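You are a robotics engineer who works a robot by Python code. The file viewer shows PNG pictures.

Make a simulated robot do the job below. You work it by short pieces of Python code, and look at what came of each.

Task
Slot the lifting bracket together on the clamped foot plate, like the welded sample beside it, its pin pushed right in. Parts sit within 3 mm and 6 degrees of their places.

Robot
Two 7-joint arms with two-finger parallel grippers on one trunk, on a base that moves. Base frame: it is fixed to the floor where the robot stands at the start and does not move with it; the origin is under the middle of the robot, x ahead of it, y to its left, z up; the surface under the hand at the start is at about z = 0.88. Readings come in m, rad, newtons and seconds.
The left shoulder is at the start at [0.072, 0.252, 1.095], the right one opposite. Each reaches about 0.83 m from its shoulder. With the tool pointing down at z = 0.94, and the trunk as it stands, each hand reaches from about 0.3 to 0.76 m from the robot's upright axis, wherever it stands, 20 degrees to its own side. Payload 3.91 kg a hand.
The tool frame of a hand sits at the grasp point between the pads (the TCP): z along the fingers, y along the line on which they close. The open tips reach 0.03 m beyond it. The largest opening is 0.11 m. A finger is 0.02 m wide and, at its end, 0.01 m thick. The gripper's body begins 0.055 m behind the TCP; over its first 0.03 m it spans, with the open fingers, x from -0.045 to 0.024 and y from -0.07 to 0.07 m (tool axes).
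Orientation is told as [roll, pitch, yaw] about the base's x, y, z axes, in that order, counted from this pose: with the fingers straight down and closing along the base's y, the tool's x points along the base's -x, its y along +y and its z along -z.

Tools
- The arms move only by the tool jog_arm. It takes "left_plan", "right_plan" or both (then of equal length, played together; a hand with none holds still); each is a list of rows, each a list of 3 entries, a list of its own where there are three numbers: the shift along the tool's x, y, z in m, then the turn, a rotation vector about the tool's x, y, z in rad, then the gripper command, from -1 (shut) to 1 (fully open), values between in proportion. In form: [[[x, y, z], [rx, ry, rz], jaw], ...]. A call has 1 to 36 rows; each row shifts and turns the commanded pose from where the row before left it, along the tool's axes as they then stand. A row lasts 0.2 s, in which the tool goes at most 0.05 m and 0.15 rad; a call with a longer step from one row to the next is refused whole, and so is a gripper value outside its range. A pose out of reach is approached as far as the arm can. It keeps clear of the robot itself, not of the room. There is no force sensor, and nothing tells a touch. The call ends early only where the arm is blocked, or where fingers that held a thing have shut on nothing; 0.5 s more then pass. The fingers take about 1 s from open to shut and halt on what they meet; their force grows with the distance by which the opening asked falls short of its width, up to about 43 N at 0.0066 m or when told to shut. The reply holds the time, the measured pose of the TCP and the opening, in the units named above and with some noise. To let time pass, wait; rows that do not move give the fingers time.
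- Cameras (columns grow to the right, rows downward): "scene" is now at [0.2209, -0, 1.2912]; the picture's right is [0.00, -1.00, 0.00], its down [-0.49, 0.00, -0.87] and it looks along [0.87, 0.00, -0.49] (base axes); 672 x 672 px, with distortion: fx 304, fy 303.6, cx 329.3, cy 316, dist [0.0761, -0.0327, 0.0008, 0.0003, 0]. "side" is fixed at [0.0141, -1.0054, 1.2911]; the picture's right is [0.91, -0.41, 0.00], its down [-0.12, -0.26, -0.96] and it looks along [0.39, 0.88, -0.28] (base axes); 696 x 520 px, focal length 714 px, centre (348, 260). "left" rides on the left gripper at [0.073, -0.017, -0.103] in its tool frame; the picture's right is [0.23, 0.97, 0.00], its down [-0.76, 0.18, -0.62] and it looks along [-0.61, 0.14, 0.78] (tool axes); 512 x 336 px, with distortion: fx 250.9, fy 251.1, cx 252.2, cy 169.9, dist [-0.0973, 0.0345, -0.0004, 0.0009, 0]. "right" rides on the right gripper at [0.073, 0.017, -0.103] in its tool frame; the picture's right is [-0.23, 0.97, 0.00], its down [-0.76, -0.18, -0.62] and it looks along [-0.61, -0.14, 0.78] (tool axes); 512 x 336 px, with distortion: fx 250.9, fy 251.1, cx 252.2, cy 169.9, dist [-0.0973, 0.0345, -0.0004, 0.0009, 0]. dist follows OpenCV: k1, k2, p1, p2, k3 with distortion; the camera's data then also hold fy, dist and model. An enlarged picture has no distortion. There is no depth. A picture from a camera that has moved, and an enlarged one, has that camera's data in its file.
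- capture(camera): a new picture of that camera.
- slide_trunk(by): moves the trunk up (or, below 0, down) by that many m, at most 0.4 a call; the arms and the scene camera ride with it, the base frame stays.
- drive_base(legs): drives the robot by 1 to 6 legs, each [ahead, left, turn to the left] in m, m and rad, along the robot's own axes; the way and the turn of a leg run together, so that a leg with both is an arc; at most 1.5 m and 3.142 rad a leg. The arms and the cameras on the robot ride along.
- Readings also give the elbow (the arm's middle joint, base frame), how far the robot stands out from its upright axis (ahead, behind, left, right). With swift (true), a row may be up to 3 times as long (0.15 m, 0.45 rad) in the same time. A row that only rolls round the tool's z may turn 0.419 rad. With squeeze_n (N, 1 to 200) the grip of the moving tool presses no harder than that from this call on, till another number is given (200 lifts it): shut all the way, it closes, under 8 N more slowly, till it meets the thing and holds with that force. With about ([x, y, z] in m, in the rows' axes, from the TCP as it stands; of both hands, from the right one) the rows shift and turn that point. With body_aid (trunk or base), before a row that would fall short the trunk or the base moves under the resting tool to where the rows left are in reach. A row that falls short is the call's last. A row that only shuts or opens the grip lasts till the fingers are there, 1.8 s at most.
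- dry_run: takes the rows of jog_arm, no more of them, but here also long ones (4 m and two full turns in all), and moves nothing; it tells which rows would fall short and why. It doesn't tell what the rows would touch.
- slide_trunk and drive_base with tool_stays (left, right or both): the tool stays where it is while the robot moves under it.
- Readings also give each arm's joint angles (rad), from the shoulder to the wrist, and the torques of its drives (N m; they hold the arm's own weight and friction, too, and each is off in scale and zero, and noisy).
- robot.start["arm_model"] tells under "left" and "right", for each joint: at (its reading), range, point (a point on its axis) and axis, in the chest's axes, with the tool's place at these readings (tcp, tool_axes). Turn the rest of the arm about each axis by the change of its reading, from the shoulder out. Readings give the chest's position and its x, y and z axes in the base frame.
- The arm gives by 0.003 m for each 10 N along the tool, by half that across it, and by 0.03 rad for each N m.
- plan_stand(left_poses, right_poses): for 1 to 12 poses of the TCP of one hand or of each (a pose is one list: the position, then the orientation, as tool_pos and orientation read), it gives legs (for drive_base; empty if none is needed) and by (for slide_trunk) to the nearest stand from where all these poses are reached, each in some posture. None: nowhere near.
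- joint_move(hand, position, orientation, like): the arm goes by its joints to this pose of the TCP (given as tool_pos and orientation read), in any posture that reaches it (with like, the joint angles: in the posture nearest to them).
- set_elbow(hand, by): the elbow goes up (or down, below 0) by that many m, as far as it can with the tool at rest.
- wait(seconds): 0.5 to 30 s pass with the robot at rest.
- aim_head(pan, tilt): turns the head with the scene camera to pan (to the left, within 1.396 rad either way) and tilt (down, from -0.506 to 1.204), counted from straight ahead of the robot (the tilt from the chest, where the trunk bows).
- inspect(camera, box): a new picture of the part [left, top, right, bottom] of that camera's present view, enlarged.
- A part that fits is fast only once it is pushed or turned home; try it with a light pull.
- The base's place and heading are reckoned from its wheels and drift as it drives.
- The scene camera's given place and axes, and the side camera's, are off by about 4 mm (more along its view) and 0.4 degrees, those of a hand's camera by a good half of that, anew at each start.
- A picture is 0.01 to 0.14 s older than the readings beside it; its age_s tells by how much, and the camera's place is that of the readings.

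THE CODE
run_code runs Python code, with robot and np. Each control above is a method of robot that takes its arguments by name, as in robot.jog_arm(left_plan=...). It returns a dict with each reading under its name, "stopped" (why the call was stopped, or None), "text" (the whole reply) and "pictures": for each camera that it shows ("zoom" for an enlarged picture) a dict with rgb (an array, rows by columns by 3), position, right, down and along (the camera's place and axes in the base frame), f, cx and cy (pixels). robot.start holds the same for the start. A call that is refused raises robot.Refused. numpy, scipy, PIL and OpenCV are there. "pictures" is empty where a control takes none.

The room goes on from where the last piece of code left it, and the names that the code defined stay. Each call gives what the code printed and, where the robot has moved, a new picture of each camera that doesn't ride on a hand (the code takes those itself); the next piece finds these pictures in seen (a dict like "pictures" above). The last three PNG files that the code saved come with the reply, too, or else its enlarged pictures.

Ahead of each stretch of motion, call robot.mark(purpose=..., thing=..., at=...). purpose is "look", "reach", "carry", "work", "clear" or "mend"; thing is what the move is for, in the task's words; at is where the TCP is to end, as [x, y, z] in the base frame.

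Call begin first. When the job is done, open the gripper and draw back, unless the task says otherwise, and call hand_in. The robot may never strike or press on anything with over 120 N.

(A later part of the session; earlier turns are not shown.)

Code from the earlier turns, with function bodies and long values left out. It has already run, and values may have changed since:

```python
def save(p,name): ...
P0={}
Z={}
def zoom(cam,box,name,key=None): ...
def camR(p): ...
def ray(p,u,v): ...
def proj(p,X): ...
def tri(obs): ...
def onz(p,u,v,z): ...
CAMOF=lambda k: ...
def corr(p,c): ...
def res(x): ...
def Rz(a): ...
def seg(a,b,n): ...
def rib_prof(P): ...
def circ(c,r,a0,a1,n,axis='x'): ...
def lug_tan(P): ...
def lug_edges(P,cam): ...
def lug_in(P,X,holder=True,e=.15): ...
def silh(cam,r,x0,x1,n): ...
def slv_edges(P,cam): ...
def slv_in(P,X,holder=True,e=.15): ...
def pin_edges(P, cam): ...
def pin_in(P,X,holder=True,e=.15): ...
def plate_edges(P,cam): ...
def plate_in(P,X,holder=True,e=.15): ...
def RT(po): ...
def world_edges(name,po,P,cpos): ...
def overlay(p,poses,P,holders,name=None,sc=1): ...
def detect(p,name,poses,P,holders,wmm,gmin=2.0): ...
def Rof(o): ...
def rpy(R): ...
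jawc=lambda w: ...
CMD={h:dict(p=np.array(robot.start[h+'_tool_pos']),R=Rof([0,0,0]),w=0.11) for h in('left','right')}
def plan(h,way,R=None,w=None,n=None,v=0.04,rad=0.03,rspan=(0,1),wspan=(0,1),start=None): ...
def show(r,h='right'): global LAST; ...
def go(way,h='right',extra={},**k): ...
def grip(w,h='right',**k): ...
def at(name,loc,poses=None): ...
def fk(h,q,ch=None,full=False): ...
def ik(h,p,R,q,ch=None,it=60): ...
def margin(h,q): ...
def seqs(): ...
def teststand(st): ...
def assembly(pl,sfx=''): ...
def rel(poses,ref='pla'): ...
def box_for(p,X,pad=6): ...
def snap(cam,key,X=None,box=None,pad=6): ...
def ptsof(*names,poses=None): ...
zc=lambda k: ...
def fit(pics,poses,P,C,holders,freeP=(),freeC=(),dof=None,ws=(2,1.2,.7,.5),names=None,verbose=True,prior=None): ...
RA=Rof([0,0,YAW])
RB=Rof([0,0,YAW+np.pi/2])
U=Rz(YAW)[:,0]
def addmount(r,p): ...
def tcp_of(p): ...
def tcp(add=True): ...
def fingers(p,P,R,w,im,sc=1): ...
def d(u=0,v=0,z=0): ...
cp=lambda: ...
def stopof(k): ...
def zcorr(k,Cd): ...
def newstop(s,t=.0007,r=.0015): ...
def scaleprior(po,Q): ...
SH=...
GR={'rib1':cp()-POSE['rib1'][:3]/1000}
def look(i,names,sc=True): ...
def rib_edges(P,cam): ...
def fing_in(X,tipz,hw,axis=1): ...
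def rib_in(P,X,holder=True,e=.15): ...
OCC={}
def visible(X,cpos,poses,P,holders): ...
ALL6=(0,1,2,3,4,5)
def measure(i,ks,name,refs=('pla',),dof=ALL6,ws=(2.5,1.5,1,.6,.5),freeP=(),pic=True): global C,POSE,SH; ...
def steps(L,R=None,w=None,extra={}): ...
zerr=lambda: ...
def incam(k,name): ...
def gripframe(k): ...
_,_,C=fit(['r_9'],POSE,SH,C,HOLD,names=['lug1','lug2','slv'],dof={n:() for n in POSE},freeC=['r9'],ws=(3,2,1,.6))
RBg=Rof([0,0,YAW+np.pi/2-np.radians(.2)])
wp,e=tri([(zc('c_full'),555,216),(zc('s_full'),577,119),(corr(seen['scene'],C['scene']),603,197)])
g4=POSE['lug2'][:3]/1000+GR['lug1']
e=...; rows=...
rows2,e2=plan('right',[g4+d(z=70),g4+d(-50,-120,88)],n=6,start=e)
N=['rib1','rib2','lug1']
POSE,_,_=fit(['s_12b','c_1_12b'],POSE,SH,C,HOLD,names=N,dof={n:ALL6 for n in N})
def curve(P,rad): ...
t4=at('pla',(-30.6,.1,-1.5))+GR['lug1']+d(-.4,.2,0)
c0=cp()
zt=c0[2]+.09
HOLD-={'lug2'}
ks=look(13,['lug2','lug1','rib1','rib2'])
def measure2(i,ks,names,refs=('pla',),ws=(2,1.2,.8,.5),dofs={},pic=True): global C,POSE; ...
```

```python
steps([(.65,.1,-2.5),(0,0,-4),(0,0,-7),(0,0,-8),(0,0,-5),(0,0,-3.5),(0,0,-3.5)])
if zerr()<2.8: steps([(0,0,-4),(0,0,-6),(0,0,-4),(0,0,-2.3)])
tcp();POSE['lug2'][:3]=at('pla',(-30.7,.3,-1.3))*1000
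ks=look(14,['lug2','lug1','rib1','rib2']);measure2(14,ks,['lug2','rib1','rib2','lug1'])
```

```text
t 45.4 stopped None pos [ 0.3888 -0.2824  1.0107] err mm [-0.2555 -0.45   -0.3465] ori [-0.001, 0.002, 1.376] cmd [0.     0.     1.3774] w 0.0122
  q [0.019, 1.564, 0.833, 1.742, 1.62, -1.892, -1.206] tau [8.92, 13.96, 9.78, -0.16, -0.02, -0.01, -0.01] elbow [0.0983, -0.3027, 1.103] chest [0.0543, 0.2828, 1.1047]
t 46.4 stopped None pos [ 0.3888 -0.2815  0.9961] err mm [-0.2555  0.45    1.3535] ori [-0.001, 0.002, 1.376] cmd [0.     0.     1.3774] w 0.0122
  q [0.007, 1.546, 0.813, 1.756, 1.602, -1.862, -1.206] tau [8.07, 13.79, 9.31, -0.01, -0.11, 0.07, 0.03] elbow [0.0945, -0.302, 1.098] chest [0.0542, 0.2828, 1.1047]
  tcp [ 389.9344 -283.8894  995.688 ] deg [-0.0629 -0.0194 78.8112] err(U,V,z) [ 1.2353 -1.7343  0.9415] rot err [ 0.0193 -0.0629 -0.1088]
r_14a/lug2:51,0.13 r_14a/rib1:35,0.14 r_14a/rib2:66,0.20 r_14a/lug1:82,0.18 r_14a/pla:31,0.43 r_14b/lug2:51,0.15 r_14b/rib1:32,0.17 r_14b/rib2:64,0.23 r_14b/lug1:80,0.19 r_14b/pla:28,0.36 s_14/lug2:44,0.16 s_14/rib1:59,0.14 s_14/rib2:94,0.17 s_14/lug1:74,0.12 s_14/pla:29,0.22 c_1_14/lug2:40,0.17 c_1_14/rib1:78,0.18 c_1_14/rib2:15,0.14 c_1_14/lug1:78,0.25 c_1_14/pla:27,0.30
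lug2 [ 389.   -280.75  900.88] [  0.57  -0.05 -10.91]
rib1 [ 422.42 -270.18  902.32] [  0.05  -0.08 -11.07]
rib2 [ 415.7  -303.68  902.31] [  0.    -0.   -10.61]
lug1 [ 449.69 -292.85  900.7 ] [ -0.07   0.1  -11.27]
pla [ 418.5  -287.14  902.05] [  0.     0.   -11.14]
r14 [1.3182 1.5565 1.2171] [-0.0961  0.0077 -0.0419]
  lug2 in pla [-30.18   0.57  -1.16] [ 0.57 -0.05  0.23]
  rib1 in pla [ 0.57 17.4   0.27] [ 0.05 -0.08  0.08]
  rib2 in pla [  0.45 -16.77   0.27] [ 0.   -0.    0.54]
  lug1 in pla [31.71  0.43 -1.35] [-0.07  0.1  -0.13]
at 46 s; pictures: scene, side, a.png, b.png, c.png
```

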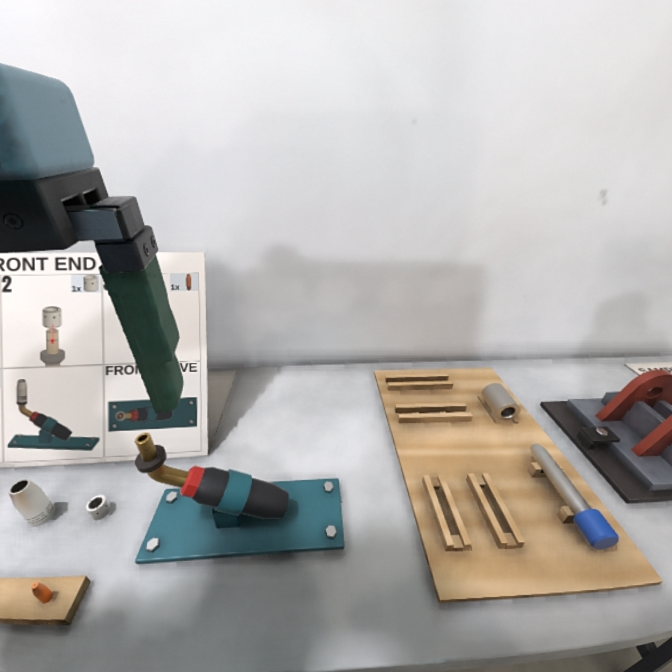

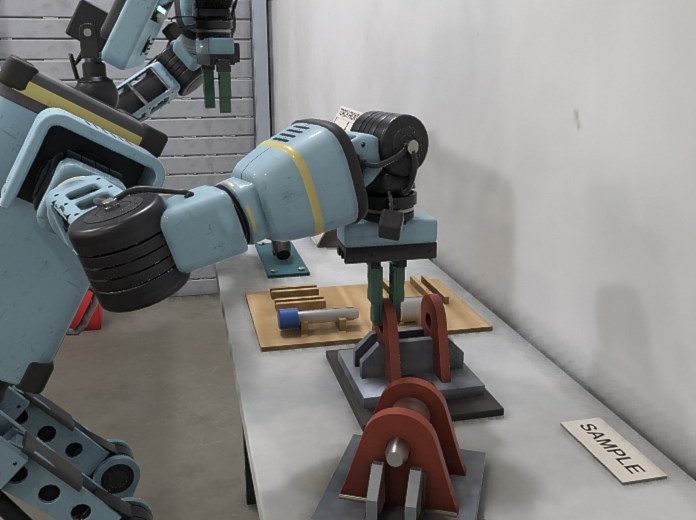

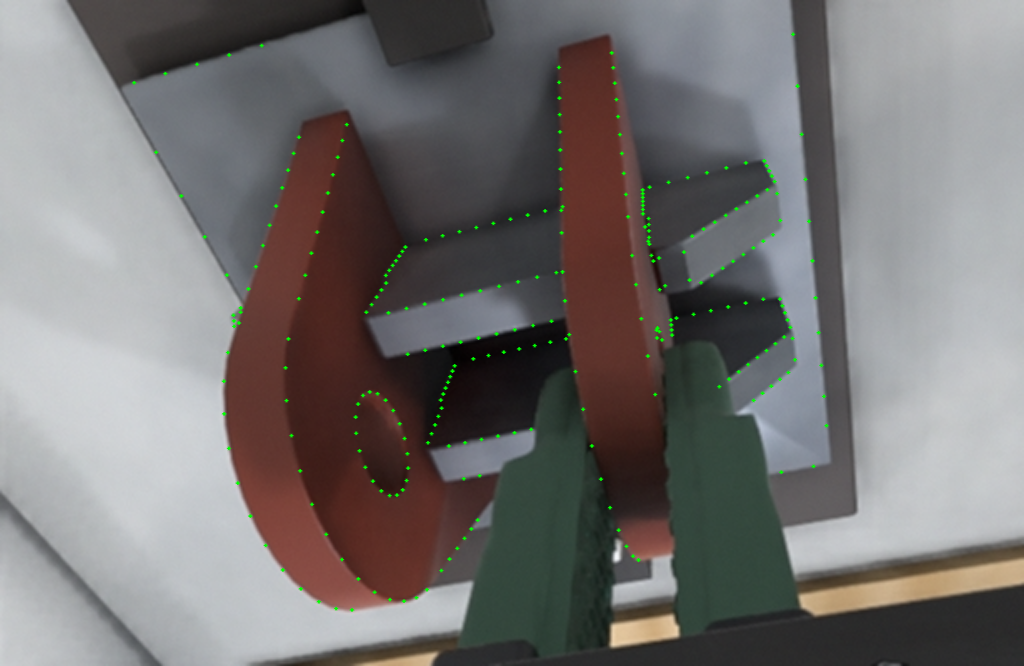

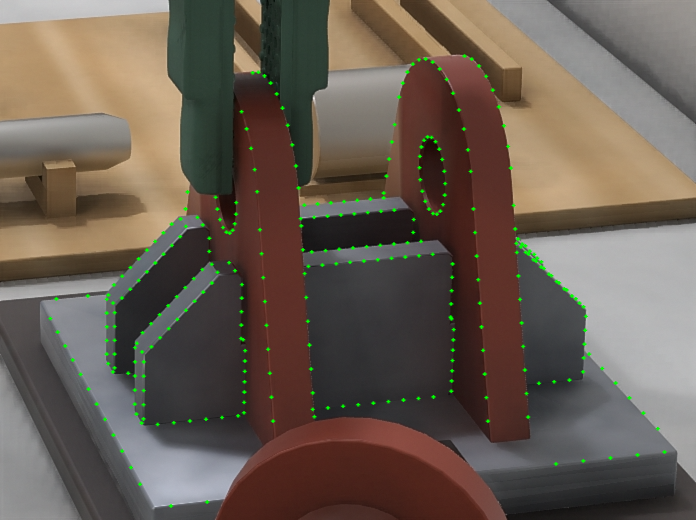

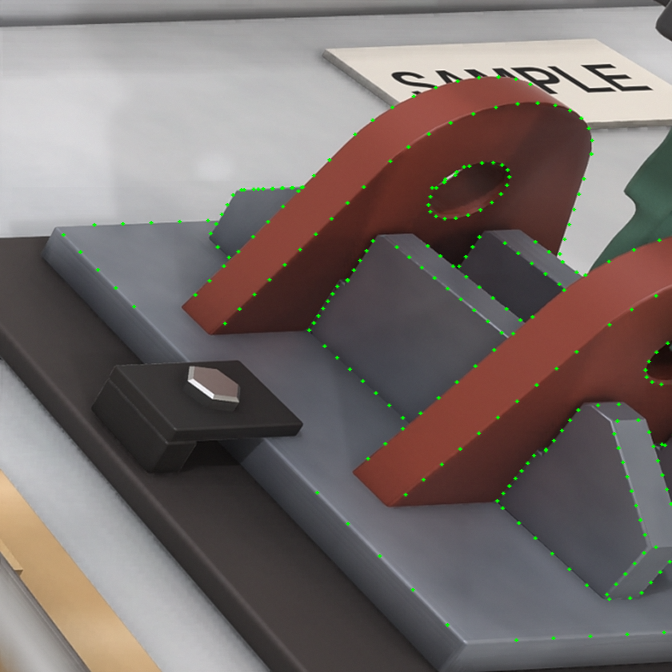

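```python
robot.mark(purpose='clear',thing='second lug plate',at=(cp()+d(z=50)).tolist())
grip(.03)
g5=POSE['slv'][:3]/1000+d(0,-1.2,21.5)
robot.mark(purpose='reach',thing='sleeve of the bracket',at=g5.tolist())
c0=cp();rows,e=plan('right',[c0+d(z=55),np.r_[g5[:2],c0[2]+.05],g5],rad=[.02,.05],R=RA,w=.06,rspan=(.14,.85),wspan=(.14,.7),n=20)
print(len(rows),max(np.linalg.norm(x[1]) for x in rows));dr=robot.dry_run(right_plan=rows)['text'];print(dr)
if 'every row' in dr:
    r=robot.jog_arm(right_plan=rows);CMD['right']=e;show(r);tcp()
    newstop('r15');snap('right','r_15',ptsof('slv'),pad=40);snap('side','s_15',ptsof('slv'),pad=30);snap('scene','c_1_15',ptsof('slv'),pad=30)
    for k,n,sc in zip(['r_15','s_15','c_1_15'],'abc',(2,1,1)):overlay(zc(k),POSE,SH,HOLD,n+'.png',sc)
```

```text
t 47.0 stopped None pos [ 0.3883 -0.2806  0.9957] err mm [-0.7555  1.35    0.9535] ori [-0.001, 0.002, 1.376] cmd [0.     0.     1.3774] w 0.0299
  q [0.009, 1.545, 0.812, 1.759, 1.602, -1.862, -1.203] tau [6.68, 12.01, 7.85, -0.18, -0.01, 0.09, -0.03] elbow [0.0944, -0.3016, 1.0955] chest [0.0541, 0.2831, 1.1047]
20 0.14749261284459142
every row is in reach
t 51.3 stopped None pos [ 0.5227 -0.1152  0.9273] err mm [-0.4701  1.1621  0.7181] ori [-0.001, 0.002, -0.191] cmd [ 0.      0.     -0.1934] w 0.0599
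  q [-0.445, 2.159, 0.794, 1.662, 1.876, -1.3, 0.696] tau [13.45, 4.94, 7.5, -1.8, 0.0, 0.11, 0.04] elbow [0.2506, -0.2335, 1.1921] chest [0.054, 0.2831, 1.1047]
  tcp [ 523.5609 -114.8272  927.8892] deg [ -0.0827   0.1115 -10.9172] err(U,V,z) [0.0885 1.5814 1.3074] rot err [-0.0829  0.1114  0.1629]
at 51 s; pictures: scene, side, a.png, b.png, c.png
```

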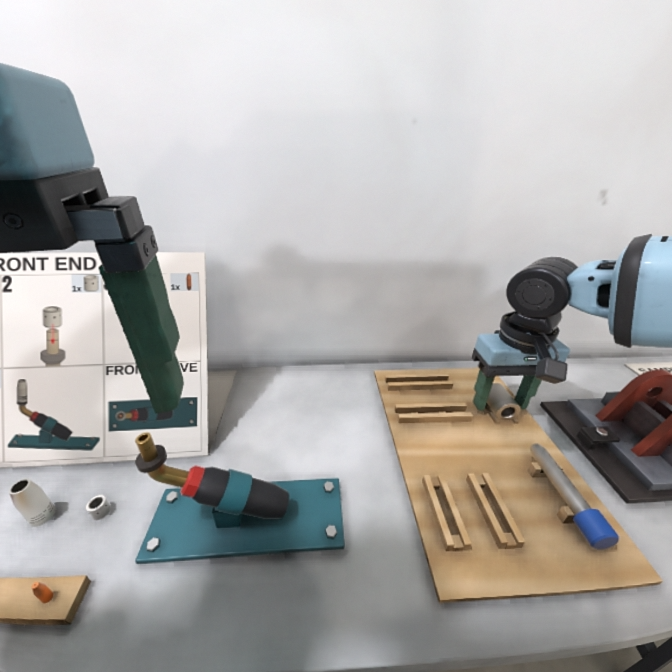

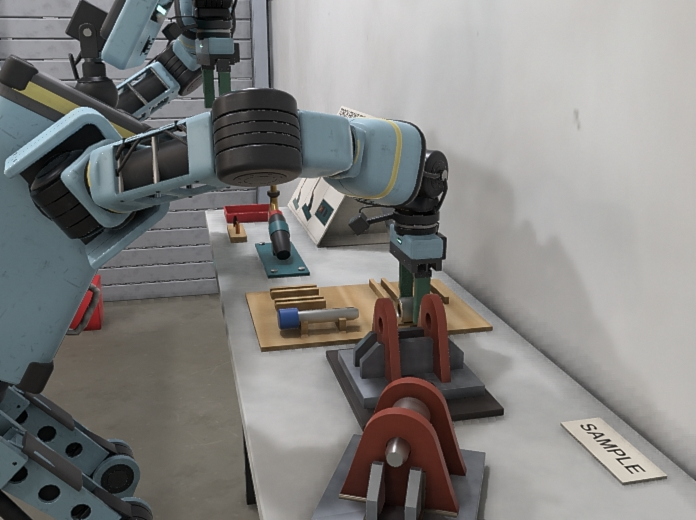

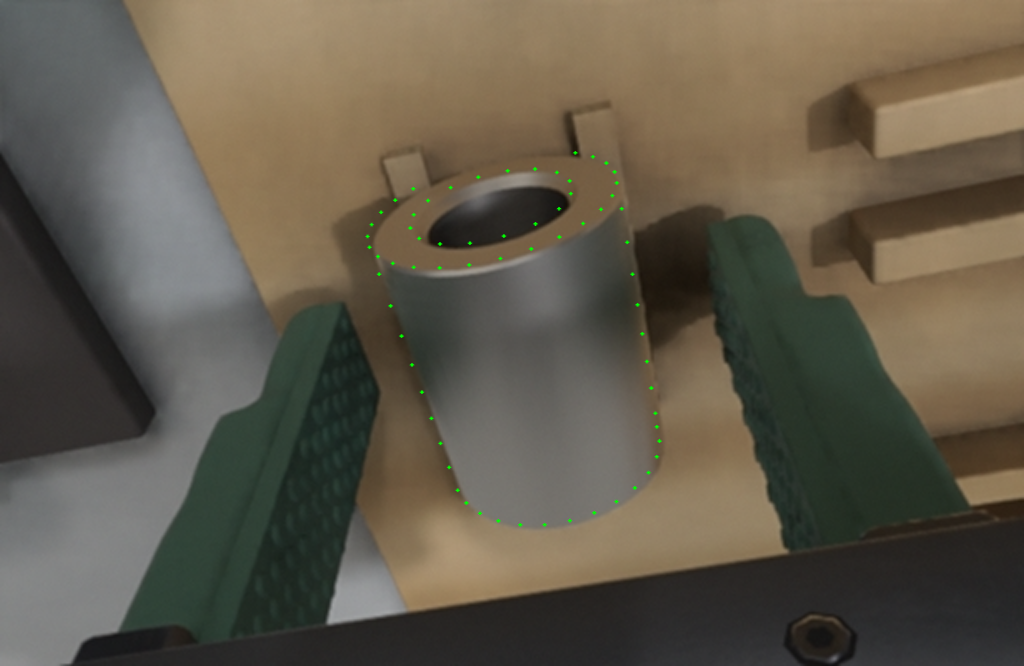

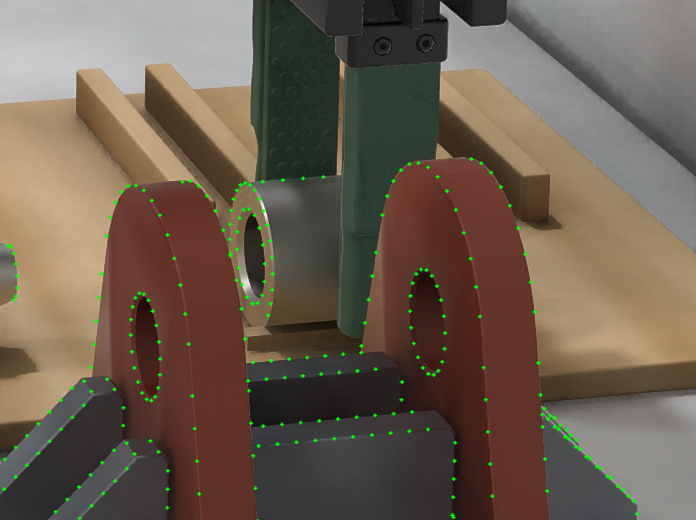

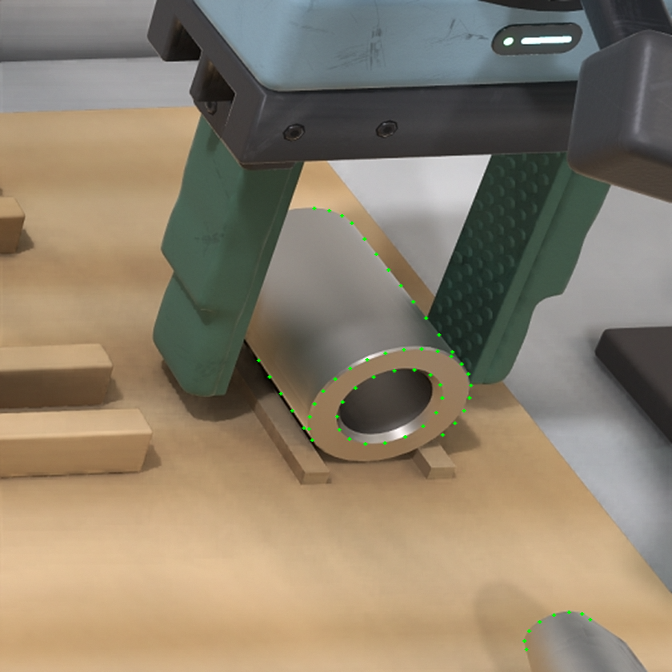

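```python
grip(0)
N=['rib1','rib2','lug1','lug2'];snap('side','s_15b',ptsof(*N),pad=10);snap('scene','c_1_15b',ptsof(*N),pad=10)
POSE,_,_=fit(['s_15b','c_1_15b','s_15'],POSE,SH,C,HOLD,names=N,dof={n:ALL6 for n in N});rel({k:POSE[k] for k in['pla']+N})
GR['slv']=cp()-POSE['slv'][:3]/1000
mid=(at('lug1',(0,0,60))+at('lug2',(0,0,60)))/2;print(mid)
t5=mid+GR['slv']
c0=cp();zt=t5[2]+.072
rows,e=plan('right',[c0+d(z=60),np.r_[(t5+d(10,90))[:2],zt],np.r_[t5[:2],zt],t5+d(z=58)],rad=[.03,.05,.02],v=.035)
dr=robot.dry_run(right_plan=rows)['text'];print(len(rows),dr)
if 'every row' in dr and .034<LAST['right_gripper_width']<.04:
    robot.mark(purpose='carry',thing='sleeve between the lug plates',at=t5.tolist())
    r=robot.jog_arm(right_plan=rows);CMD['right']=e;show(r);tcp()
    HOLD-={'slv'};POSE['slv'][:3]=mid*1000+[0,0,57.3]
    ks=look(16,['slv','lug1','lug2']);measure2(16,ks,['slv'],refs=('pla','lug1','lug2','rib1','rib2'),dofs={'slv':(0,1,2,4,5)},ws=(3,2,1.2,.8,.5))
```

```text
t 52.1 stopped None pos [ 0.5226 -0.1152  0.9271] err mm [-0.5701  1.1621  0.5181] ori [-0.001, 0.002, -0.191] cmd [ 0.      0.     -0.1934] w 0.0373
  q [-0.445, 2.157, 0.794, 1.662, 1.876, -1.3, 0.696] tau [13.56, 5.09, 7.84, -2.02, 0.04, -0.03, -0.01] elbow [0.2506, -0.2335, 1.1921] chest [0.054, 0.2831, 1.1047]
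s_15b/rib1:60,0.20 s_15b/rib2:91,0.14 s_15b/lug1:65,0.15 s_15b/lug2:72,0.09 c_1_15b/rib1:73,0.18 c_1_15b/rib2:14,0.13 c_1_15b/lug1:80,0.18 c_1_15b/lug2:38,0.26 s_15/rib1:44,0.19 s_15/rib2:57,0.10 s_15/lug1:50,0.12 s_15/lug2:53,0.10
rib1 [ 422.43 -270.21  902.23] [  0.4    0.03 -11.27]
rib2 [ 415.4  -304.14  902.41] [ -0.59   0.19 -10.14]
lug1 [ 449.89 -292.38  900.8 ] [  0.26  -0.05 -11.01]
lug2 [ 388.93 -281.46  900.75] [ -0.07  -0.08 -11.27]
  rib1 in pla [ 0.58 17.37  0.18] [ 0.4   0.03 -0.12]
  rib2 in pla [  0.25 -17.28   0.36] [-0.59  0.19  1.01]
  lug1 in pla [31.81  0.92 -1.24] [ 0.26 -0.05  0.14]
  lug2 in pla [-30.11  -0.14  -1.3 ] [-0.07 -0.08 -0.13]
[ 0.4193 -0.287   0.9608]
11 every row is in reach
t 54.8 stopped None pos [ 0.4189 -0.2881  1.0422] err mm [-0.1938  0.0843  1.9248] ori [-0.001, 0.002, -0.191] cmd [ 0.      0.     -0.1934] w 0.0373
  q [0.021, 1.721, 0.782, 1.588, 1.71, -1.84, 0.314] tau [8.99, 13.34, 8.72, -0.89, 0.04, 0.06, -0.04] elbow [0.1207, -0.2924, 1.1457] chest [0.0542, 0.2829, 1.1046]
  tcp [ 419.0136 -287.1053 1041.3815] deg [ -0.1222   0.165  -10.9655] err(U,V,z) [-0.2861  1.0435  1.1063] rot err [-0.1223  0.1648  0.1146]
r_16a/slv:58,0.23 r_16a/pla:15,0.14 r_16a/lug1:22,0.24 r_16a/lug2:94,0.29 r_16a/rib1:24,0.33 r_16a/rib2:23,0.64 r_16b/slv:58,0.21 r_16b/pla:15,0.14 r_16b/lug1:22,0.25 r_16b/lug2:94,0.25 r_16b/rib1:26,0.33 r_16b/rib2:32,0.61 s_16/slv:64,0.18 s_16/pla:33,0.26 s_16/lug1:77,0.21 s_16/lug2:74,0.16 s_16/rib1:61,0.19 s_16/rib2:95,0.20 c_1_16/slv:10,0.25 c_1_16/pla:20,0.25 c_1_16/lug1:72,0.21 c_1_16/lug2:41,0.22 c_1_16/rib1:64,0.18 c_1_16/rib2:14,0.10
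slv [ 419.04 -287.32 1019.01] [  0.    -0.35 -11.25]
pla [ 418.5  -287.14  902.05] [  0.     0.   -11.14]
lug1 [ 449.89 -292.38  900.8 ] [  0.26  -0.05 -11.01]
lug2 [ 388.93 -281.46  900.75] [ -0.07  -0.08 -11.27]
rib1 [ 422.43 -270.21  902.23] [  0.4    0.03 -11.27]
rib2 [ 415.4  -304.14  902.41] [ -0.59   0.19 -10.14]
r16 [-0.9977 -0.5605 -0.0338] [-0.0513 -0.0541  0.0587]
  slv in pla [  0.56  -0.07 116.96] [-0.   -0.35 -0.11]
  lug1 in pla [31.81  0.92 -1.24] [ 0.26 -0.05  0.14]
  lug2 in pla [-30.11  -0.14  -1.3 ] [-0.07 -0.08 -0.13]
  rib1 in pla [ 0.58 17.37  0.18] [ 0.4   0.03 -0.12]
  rib2 in pla [  0.25 -17.28   0.36] [-0.59  0.19  1.01]
at 55 s; pictures: scene, side, a.png, b.png, c.png
```

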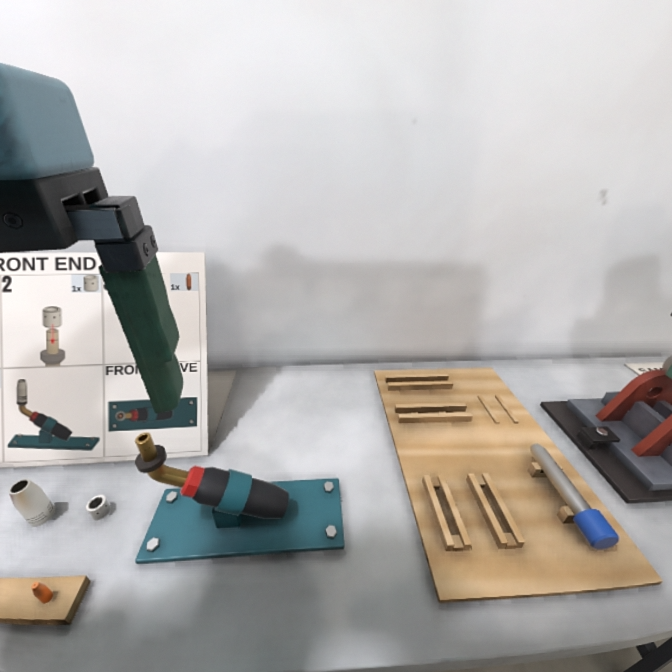

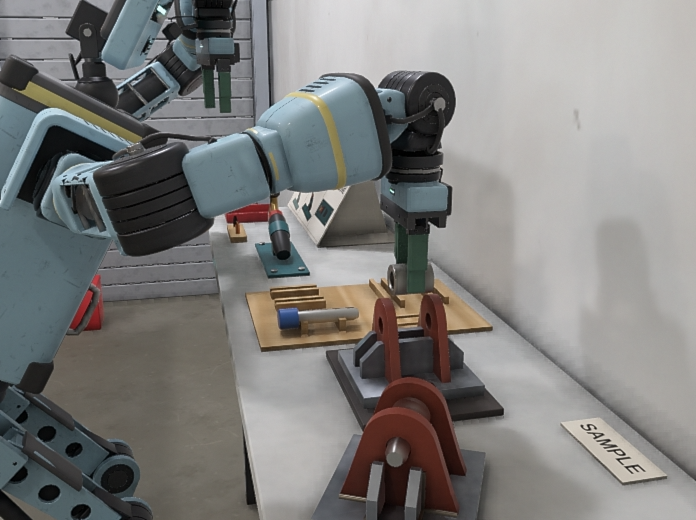

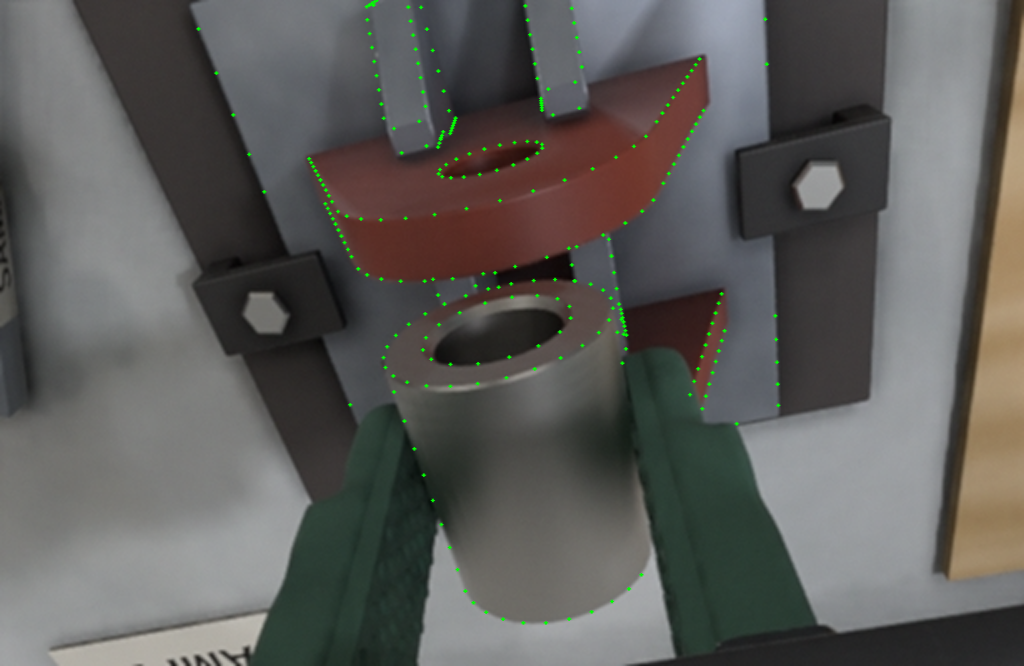

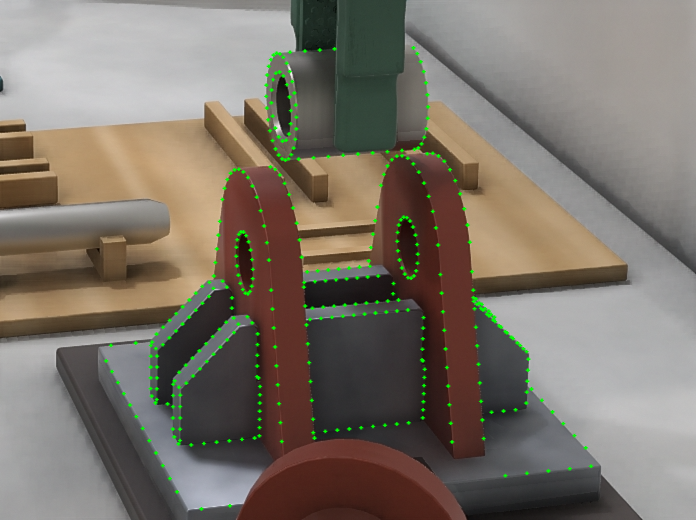

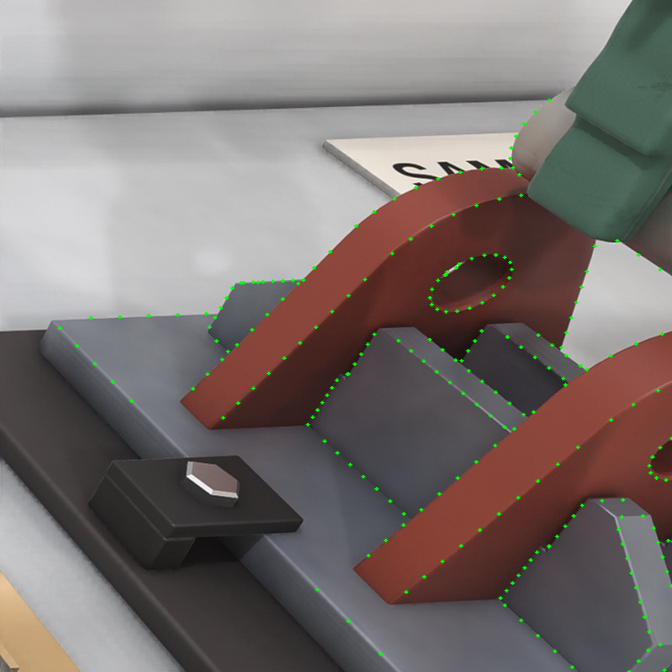

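```python
steps([(0,.1,-3),(0,0,-3.5),(0,0,-4.5)])
if zerr()<3.2: steps([(0,0,-6),(0,0,-11),(0,0,-13),(0,0,-10),(0,0,-5),(0,0,-2.7)])
tcp();POSE['slv'][:3]=at('pla',(.7,.2,58.7))*1000
ks=look(17,['slv','lug1','lug2']);measure2(17,ks,['slv','lug1','lug2','rib1','rib2'],dofs={'slv':(0,1,2,4,5)})
```

```text
t 55.7 stopped None pos [ 0.4193 -0.2891  1.0302] err mm [ 0.187  -1.0138  0.9248] ori [-0.001, 0.002, -0.191] cmd [ 0.      0.     -0.1934] w 0.0373
  q [0.01, 1.709, 0.77, 1.6, 1.7, -1.817, 0.318] tau [9.03, 12.95, 9.07, -0.33, 0.04, 0.07, -0.05] elbow [0.1212, -0.2961, 1.1414] chest [0.0542, 0.2829, 1.1046]
t 57.2 stopped None pos [ 0.4197 -0.288   0.9834] err mm [0.587  0.0862 1.8248] ori [-0.001, 0.0, -0.191] cmd [ 0.      0.     -0.1934] w 0.0373
  q [-0.031, 1.658, 0.717, 1.651, 1.656, -1.723, 0.325] tau [8.19, 11.83, 7.95, -0.16, 0.09, 0.07, -0.02] elbow [0.1135, -0.2993, 1.1251] chest [0.0541, 0.283, 1.1047]
  tcp [ 419.106  -287.718   982.2283] deg [ -0.0439   0.006  -10.8698] err(U,V,z) [-0.0776  0.3599  0.6531] rot err [-0.0439  0.0059  0.2102]
r_17a/slv:13,0.08 r_17a/lug1:13,0.28 r_17a/lug2:80,0.19 r_17a/rib1:11,0.19 r_17a/rib2:27,0.32 r_17a/pla:11,0.12 r_17b/slv:13,0.11 r_17b/lug1:13,0.29 r_17b/lug2:79,0.19 r_17b/rib1:17,0.20 r_17b/rib2:44,0.28 r_17b/pla:14,0.14 s_17/slv:12,0.05 s_17/lug1:44,0.12 s_17/lug2:72,0.09 s_17/rib1:45,0.18 s_17/rib2:86,0.17 s_17/pla:30,0.24 c_1_17/slv:9,0.09 c_1_17/lug1:41,0.13 c_1_17/lug2:32,0.13 c_1_17/rib1:42,0.14 c_1_17/pla:20,0.29
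slv [ 419.28 -287.01  960.65] [  0.    -0.66 -11.32]
lug1 [ 449.73 -293.04  901.12] [  0.02  -0.08 -11.27]
lug2 [ 388.79 -281.63  900.76] [ -0.08  -0.04 -11.31]
rib1 [ 422.38 -270.27  902.26] [  0.45   0.15 -11.16]
rib2 [ 415.7  -303.56  902.24] [  0.09   0.06 -10.51]
pla [ 418.5  -287.14  902.05] [  0.     0.   -11.14]
r17 [-0.2403 -0.1027 -0.4587] [ 0.0025 -0.0579 -0.0029]
  slv in pla [ 0.74  0.28 58.61] [-0.   -0.66 -0.17]
  lug1 in pla [31.79  0.25 -0.93] [ 0.02 -0.08 -0.12]
  lug2 in pla [-30.21  -0.34  -1.29] [-0.08 -0.04 -0.16]
  rib1 in pla [ 0.55 17.3   0.21] [ 0.45  0.15 -0.01]
  rib2 in pla [  0.43 -16.65   0.2 ] [0.09 0.06 0.64]
at 57 s; pictures: scene, side, a.png, b.png, c.png
```

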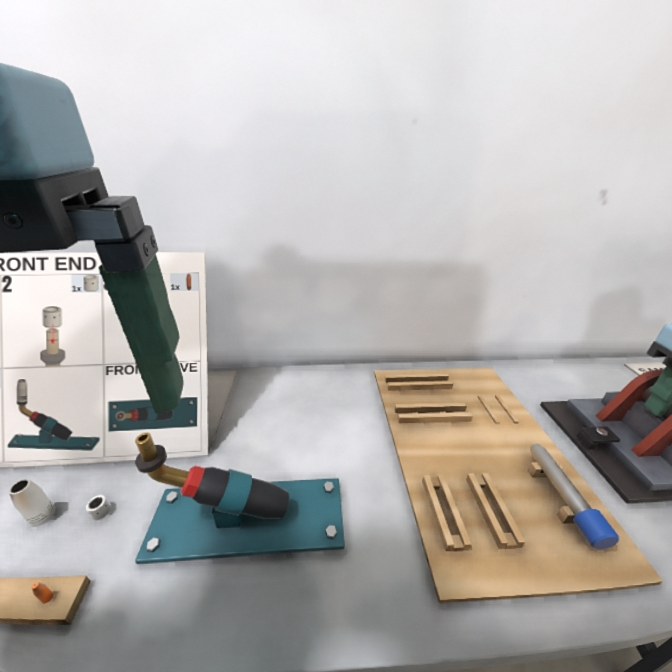

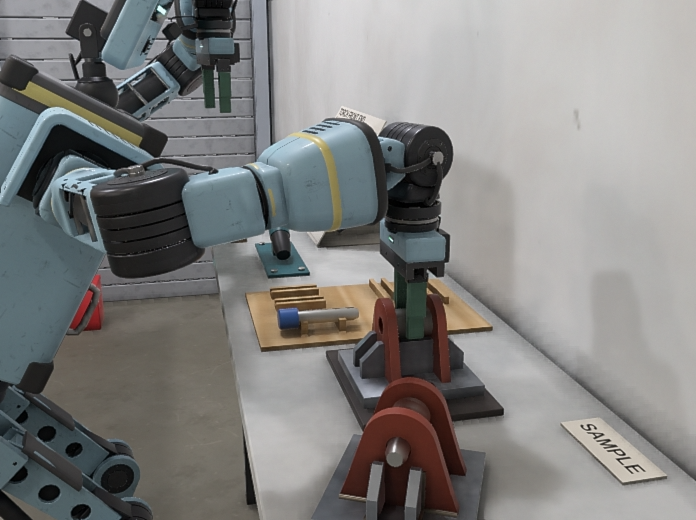

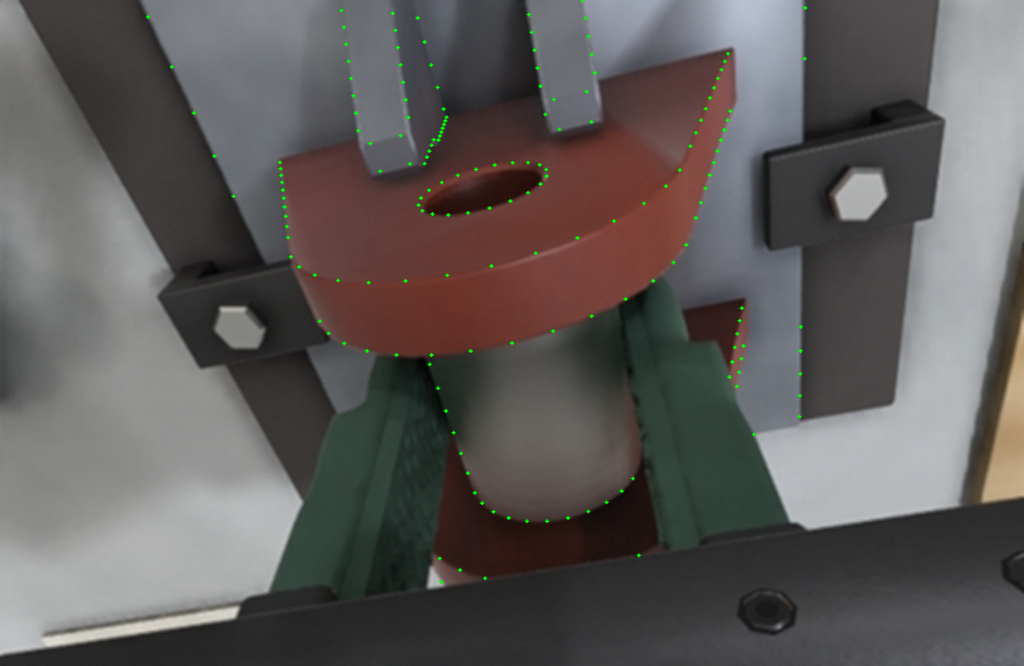

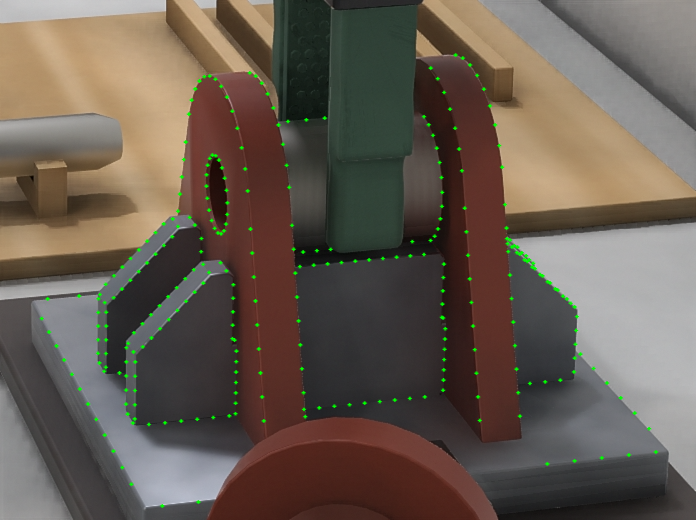

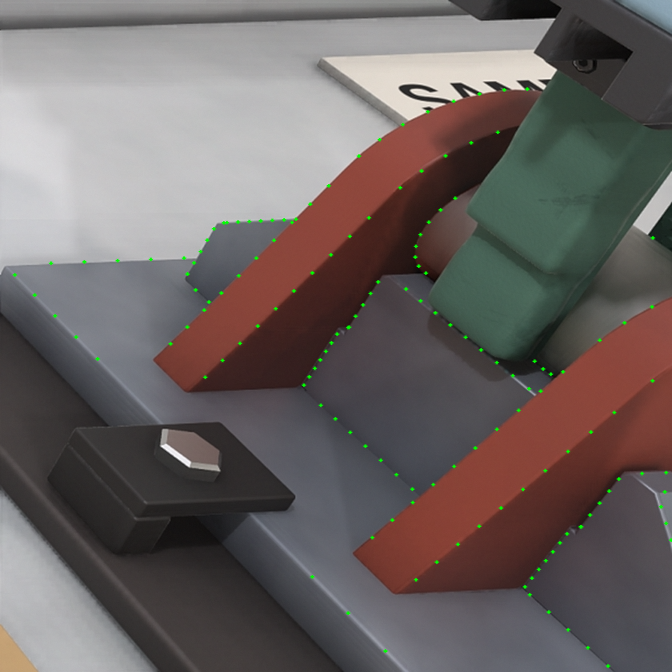

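```python
slv_seat=cp()
robot.mark(purpose='clear',thing='sleeve',at=(cp()+d(z=65)).tolist())
grip(.052)
g6=at('pin',(-14.5,0,0))+d(0,-1.2,21.5)
robot.mark(purpose='reach',thing='pin of the bracket',at=g6.tolist())
c0=cp();rows,e=plan('right',[c0+d(z=66),np.r_[g6[:2],c0[2]+.06],g6],rad=[.018,.05],v=.037)
t6=at('pla',(-36.2-92-14.5-4,0,58.7))+d(0,-1.2,21.5)
rows2,e2=plan('right',[g6+d(z=45),t6+d(-10,100,8),t6+d(-10,0,2),t6],rad=[.02,.04,.01],v=.035,start=e)
dr=robot.dry_run(right_plan=rows+rows2)['text'];print(len(rows),len(rows2),dr)
if 'every row' in dr:
    r=robot.jog_arm(right_plan=rows);CMD['right']=e;show(r);tcp()
    newstop('r18');snap('right','r_18',ptsof('pin'),pad=40);snap('side','s_18',ptsof('pin'),pad=20);snap('side','s_18b',ptsof(*N),pad=10);snap('scene','c_1_18b',ptsof(*N),pad=10)
    for k,n,sc in zip(['r_18','s_18','s_18b'],'abc',(2,1,1)):overlay(zc(k),POSE,SH,HOLD,n+'.png',sc)
```

```text
t 57.8 stopped None pos [ 0.4188 -0.2882  0.9808] err mm [-0.313  -0.1138 -0.7752] ori [-0.003, 0.001, -0.198] cmd [ 0.      0.     -0.1934] w 0.0523
  q [-0.033, 1.656, 0.716, 1.651, 1.655, -1.721, 0.333] tau [7.76, 11.76, 8.25, -0.46, 0.07, 0.01, 0.06] elbow [0.1135, -0.2993, 1.1251] chest [0.0541, 0.2831, 1.1046]
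14 10 every row is in reach
t 61.0 stopped None pos [ 0.3319 -0.0795  0.9292] err mm [-0.5258 -0.6122  1.5956] ori [-0.003, 0.001, -0.198] cmd [ 0.      0.     -0.1934] w 0.0523
  q [-0.106, 1.656, 0.689, 2.414, 1.658, -1.559, 1.089] tau [6.52, 7.71, 6.75, -0.7, 0.05, 0.02, -0.04] elbow [0.1169, -0.2957, 1.1179] chest [0.0543, 0.2825, 1.1066]
  tcp [332.6914 -79.3045 928.965 ] deg [ -0.0315   0.0613 -11.3968] err(U,V,z) [ 0.3408 -0.358   1.3606] rot err [-0.0314  0.0614 -0.3168]
at 61 s; pictures: scene, side, a.png, b.png, c.png
```

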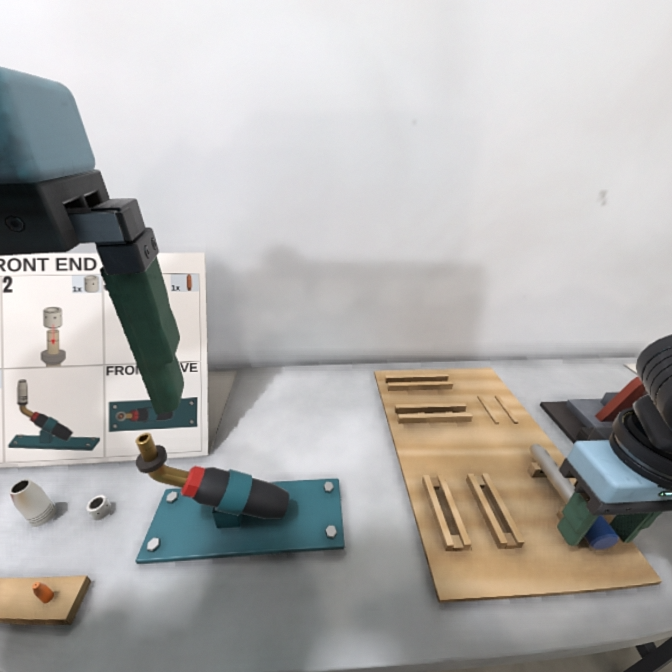

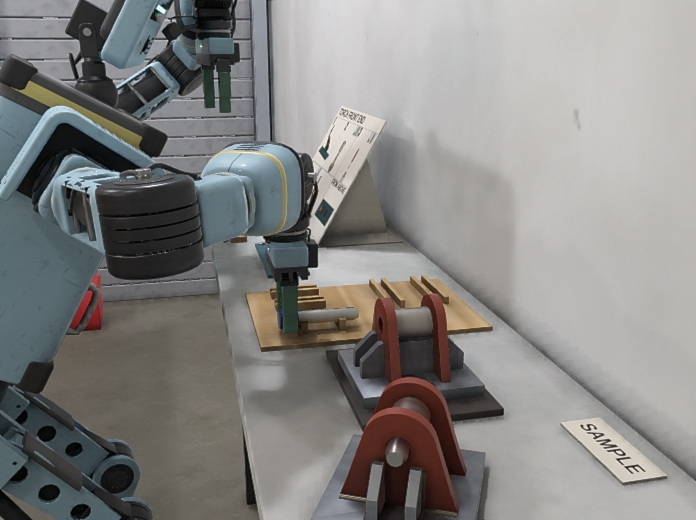

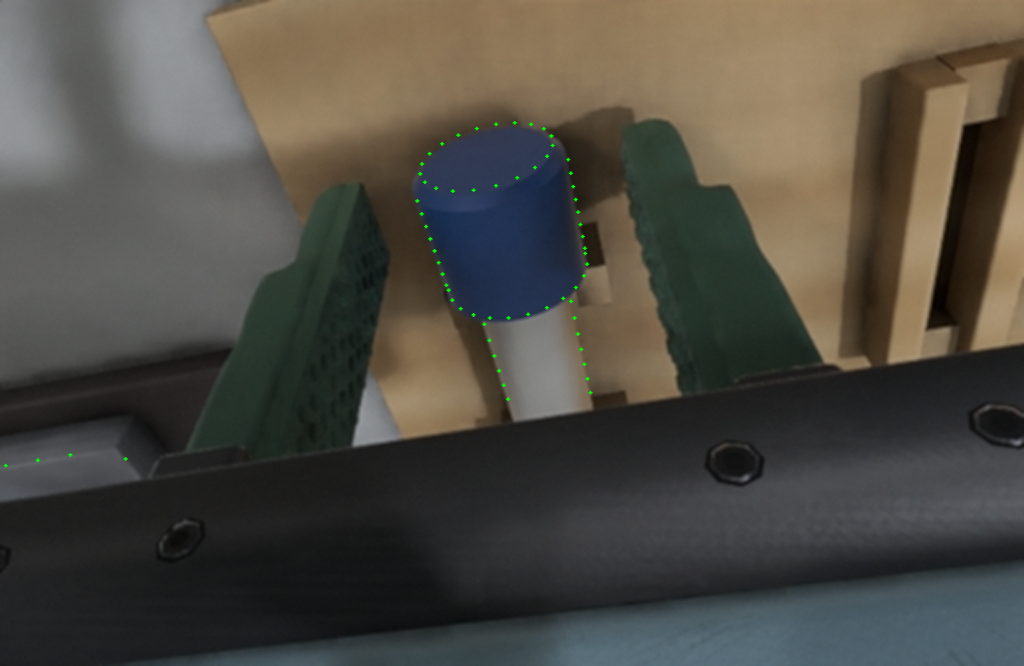

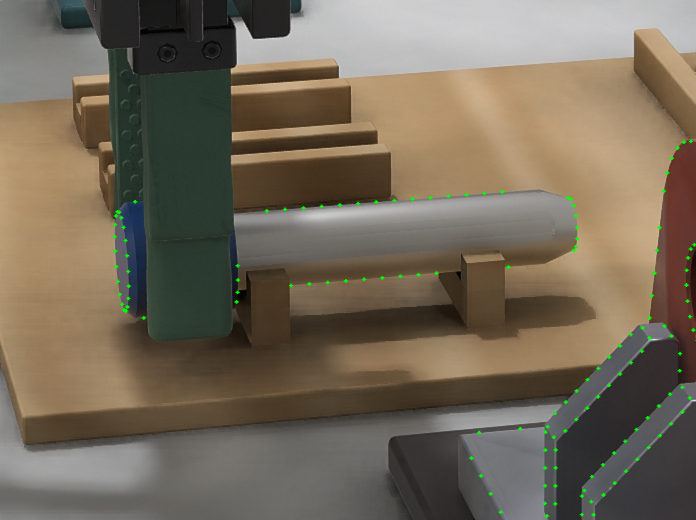

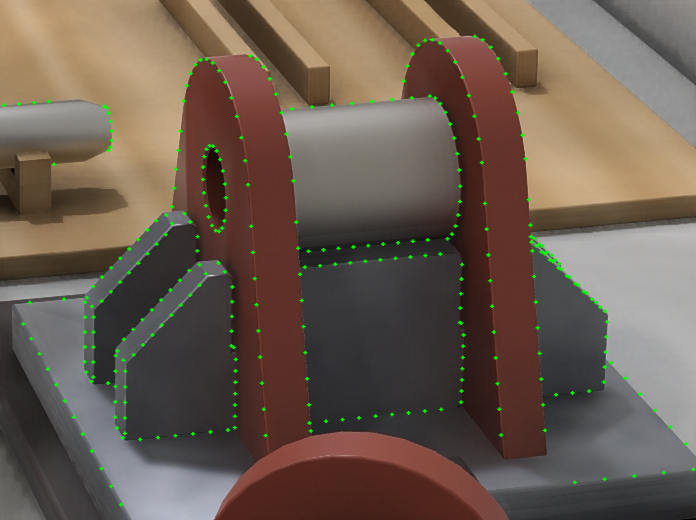

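```python
grip(0)
N=['rib1','rib2','lug1','lug2','slv']
GR['pin']=cp()-POSE['pin'][:3]/1000
if .027<LAST['right_gripper_width']<.032:
    robot.mark(purpose='carry',thing='pin to the lug hole',at=t6.tolist())
    go([g6+d(z=50),t6+d(-8,90,18),t6+d(-8,0,16),t6+d(-4,0,5)],rad=[.02,.04,.012],v=.032);tcp()
    HOLD-={'pin'};POSE['pin'][:3]=(cp()-GR['pin'])*1000
    X=ptsof('pin','lug2');newstop('r19');ks=['r_19a','r_19b','s_19','s_19b']
    snap('right','r_19a',box=[170,60,370,200]);snap('right','r_19b',box=[80,20,440,240]);snap('side','s_19',ptsof('pin'),pad=15);snap('side','s_19b',ptsof(*N),pad=10)
    for k,n,sc in zip(['r_19a','s_19'],'abc',(2,1,1)):overlay(zc(k),POSE,SH,HOLD,n+'.png',sc)
```

```text
t 61.8 stopped None pos [ 0.3319 -0.0791  0.9292] err mm [-0.5258 -0.2122  1.5956] ori [-0.001, 0.001, -0.198] cmd [ 0.      0.     -0.1934] w 0.0289
  q [-0.105, 1.656, 0.689, 2.414, 1.658, -1.557, 1.089] tau [6.29, 8.69, 6.64, -0.58, 0.08, -0.02, 0.02] elbow [0.1169, -0.2957, 1.1179] chest [0.0543, 0.2825, 1.1066]
t 64.5 stopped None pos [ 0.2693 -0.2577  0.9877] err mm [-1.1088  1.4932  0.4535] ori [-0.001, 0.005, -0.198] cmd [ 0.      0.     -0.1934] w 0.0289
  q [-0.67, 1.208, 1.573, 2.136, 1.653, -1.946, 0.414] tau [3.32, 4.97, 8.62, 0.22, 0.08, 0.03, 0.03] elbow [-0.0144, -0.2938, 1.0645] chest [0.0529, 0.283, 1.1083]
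  tcp [ 271.0598 -258.3285  988.0782] deg [ -0.0098   0.2679 -11.3717] err(U,V,z) [0.4727 0.9737 0.8317] rot err [-0.0091  0.2679 -0.2917]
at 65 s; pictures: scene, side, a.png, b.png
```

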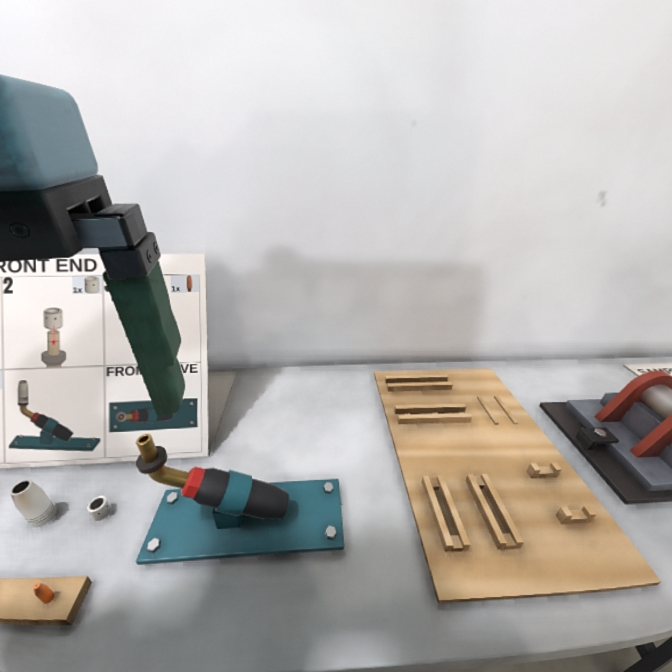

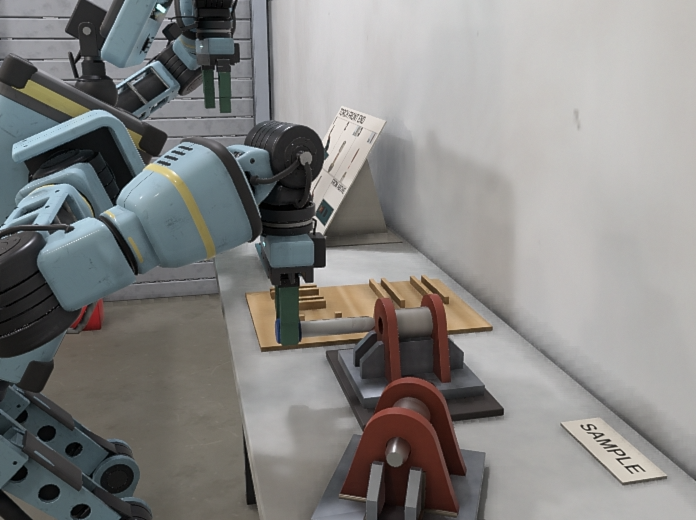

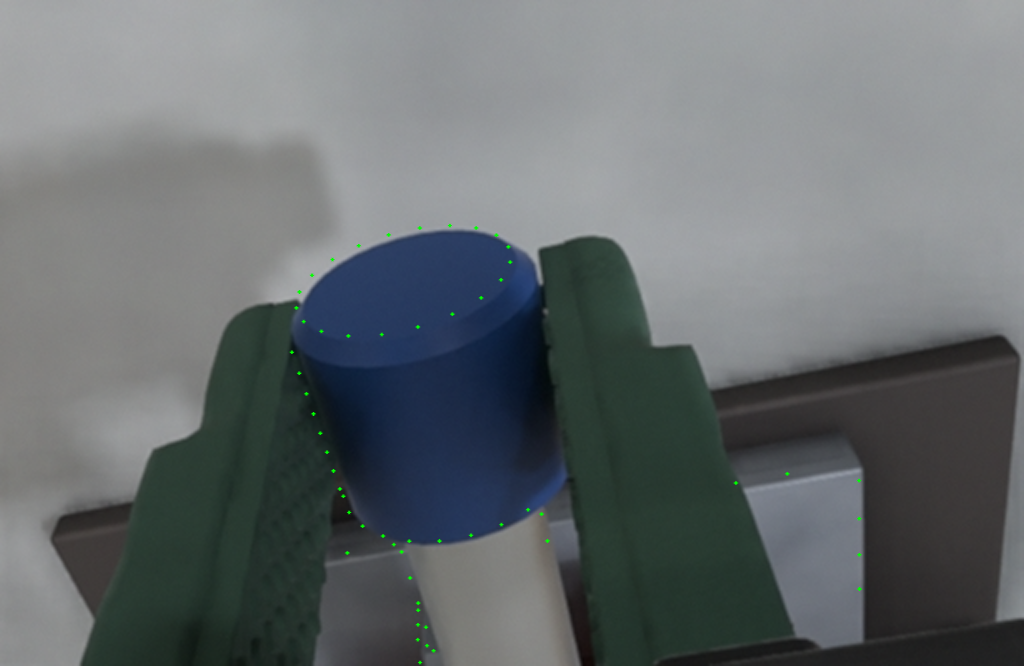

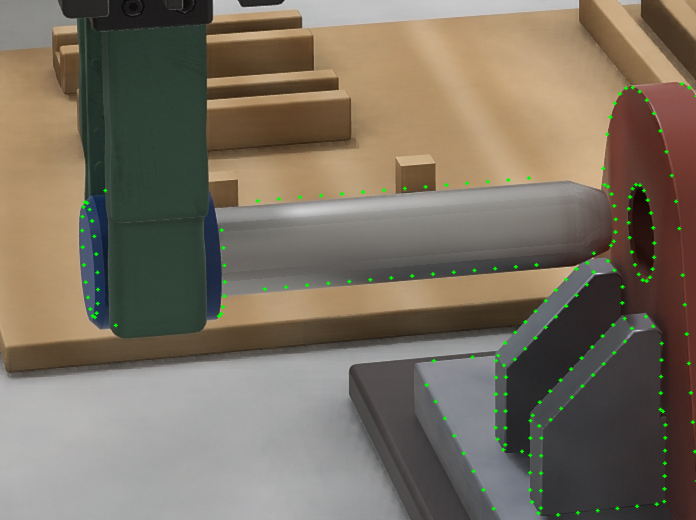

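```python
POSE['pin'][4]=np.radians(.5);POSE['pin'][:3]+=d(0,.8,-.5)*1000
OCC['on']=False
measure2(19,ks,['pin'],refs=('pla',),dofs={'pin':(0,1,2,4,5)},ws=(1.5,1,.7,.5))
R,t=RT(POSE['pla']);inp=lambda X:R.T@(X*1000-t)
print('tip',inp(at('pin',(92,0,0))),'shoulder',inp(at('pin',(0,0,0))),'holes',inp(at('lug2',(-6,0,60))),inp(at('lug1',(0,0,60))))
overlay(zc('r_19b'),POSE,SH,HOLD,'c.png',2);
```

```text
r_19a/pin:40,0.09 r_19a/pla:8,0.31 r_19b/pin:42,0.12 r_19b/pla:8,0.40 s_19/pin:65,0.08 s_19/pla:10,0.12 s_19b/pin:21,0.09 s_19b/pla:23,0.22
pin [ 284.15 -260.63  964.87] [  0.     0.33 -10.92]
pla [ 418.5  -287.14  902.05] [  0.     0.   -11.14]
r19 [-0.829  -1.3794 -0.4941] [ 0.0309 -0.0513  0.01  ]
  pin in pla [-136.94    0.04   62.82] [0.   0.33 0.22]
tip [-44.9442   0.3984  62.2944] shoulder [-136.942     0.0442   62.8206] holes [-36.247   -0.2322  58.7078] [31.7061  0.2305 59.0712]
at 65 s; pictures: a.png, b.png, c.png
```

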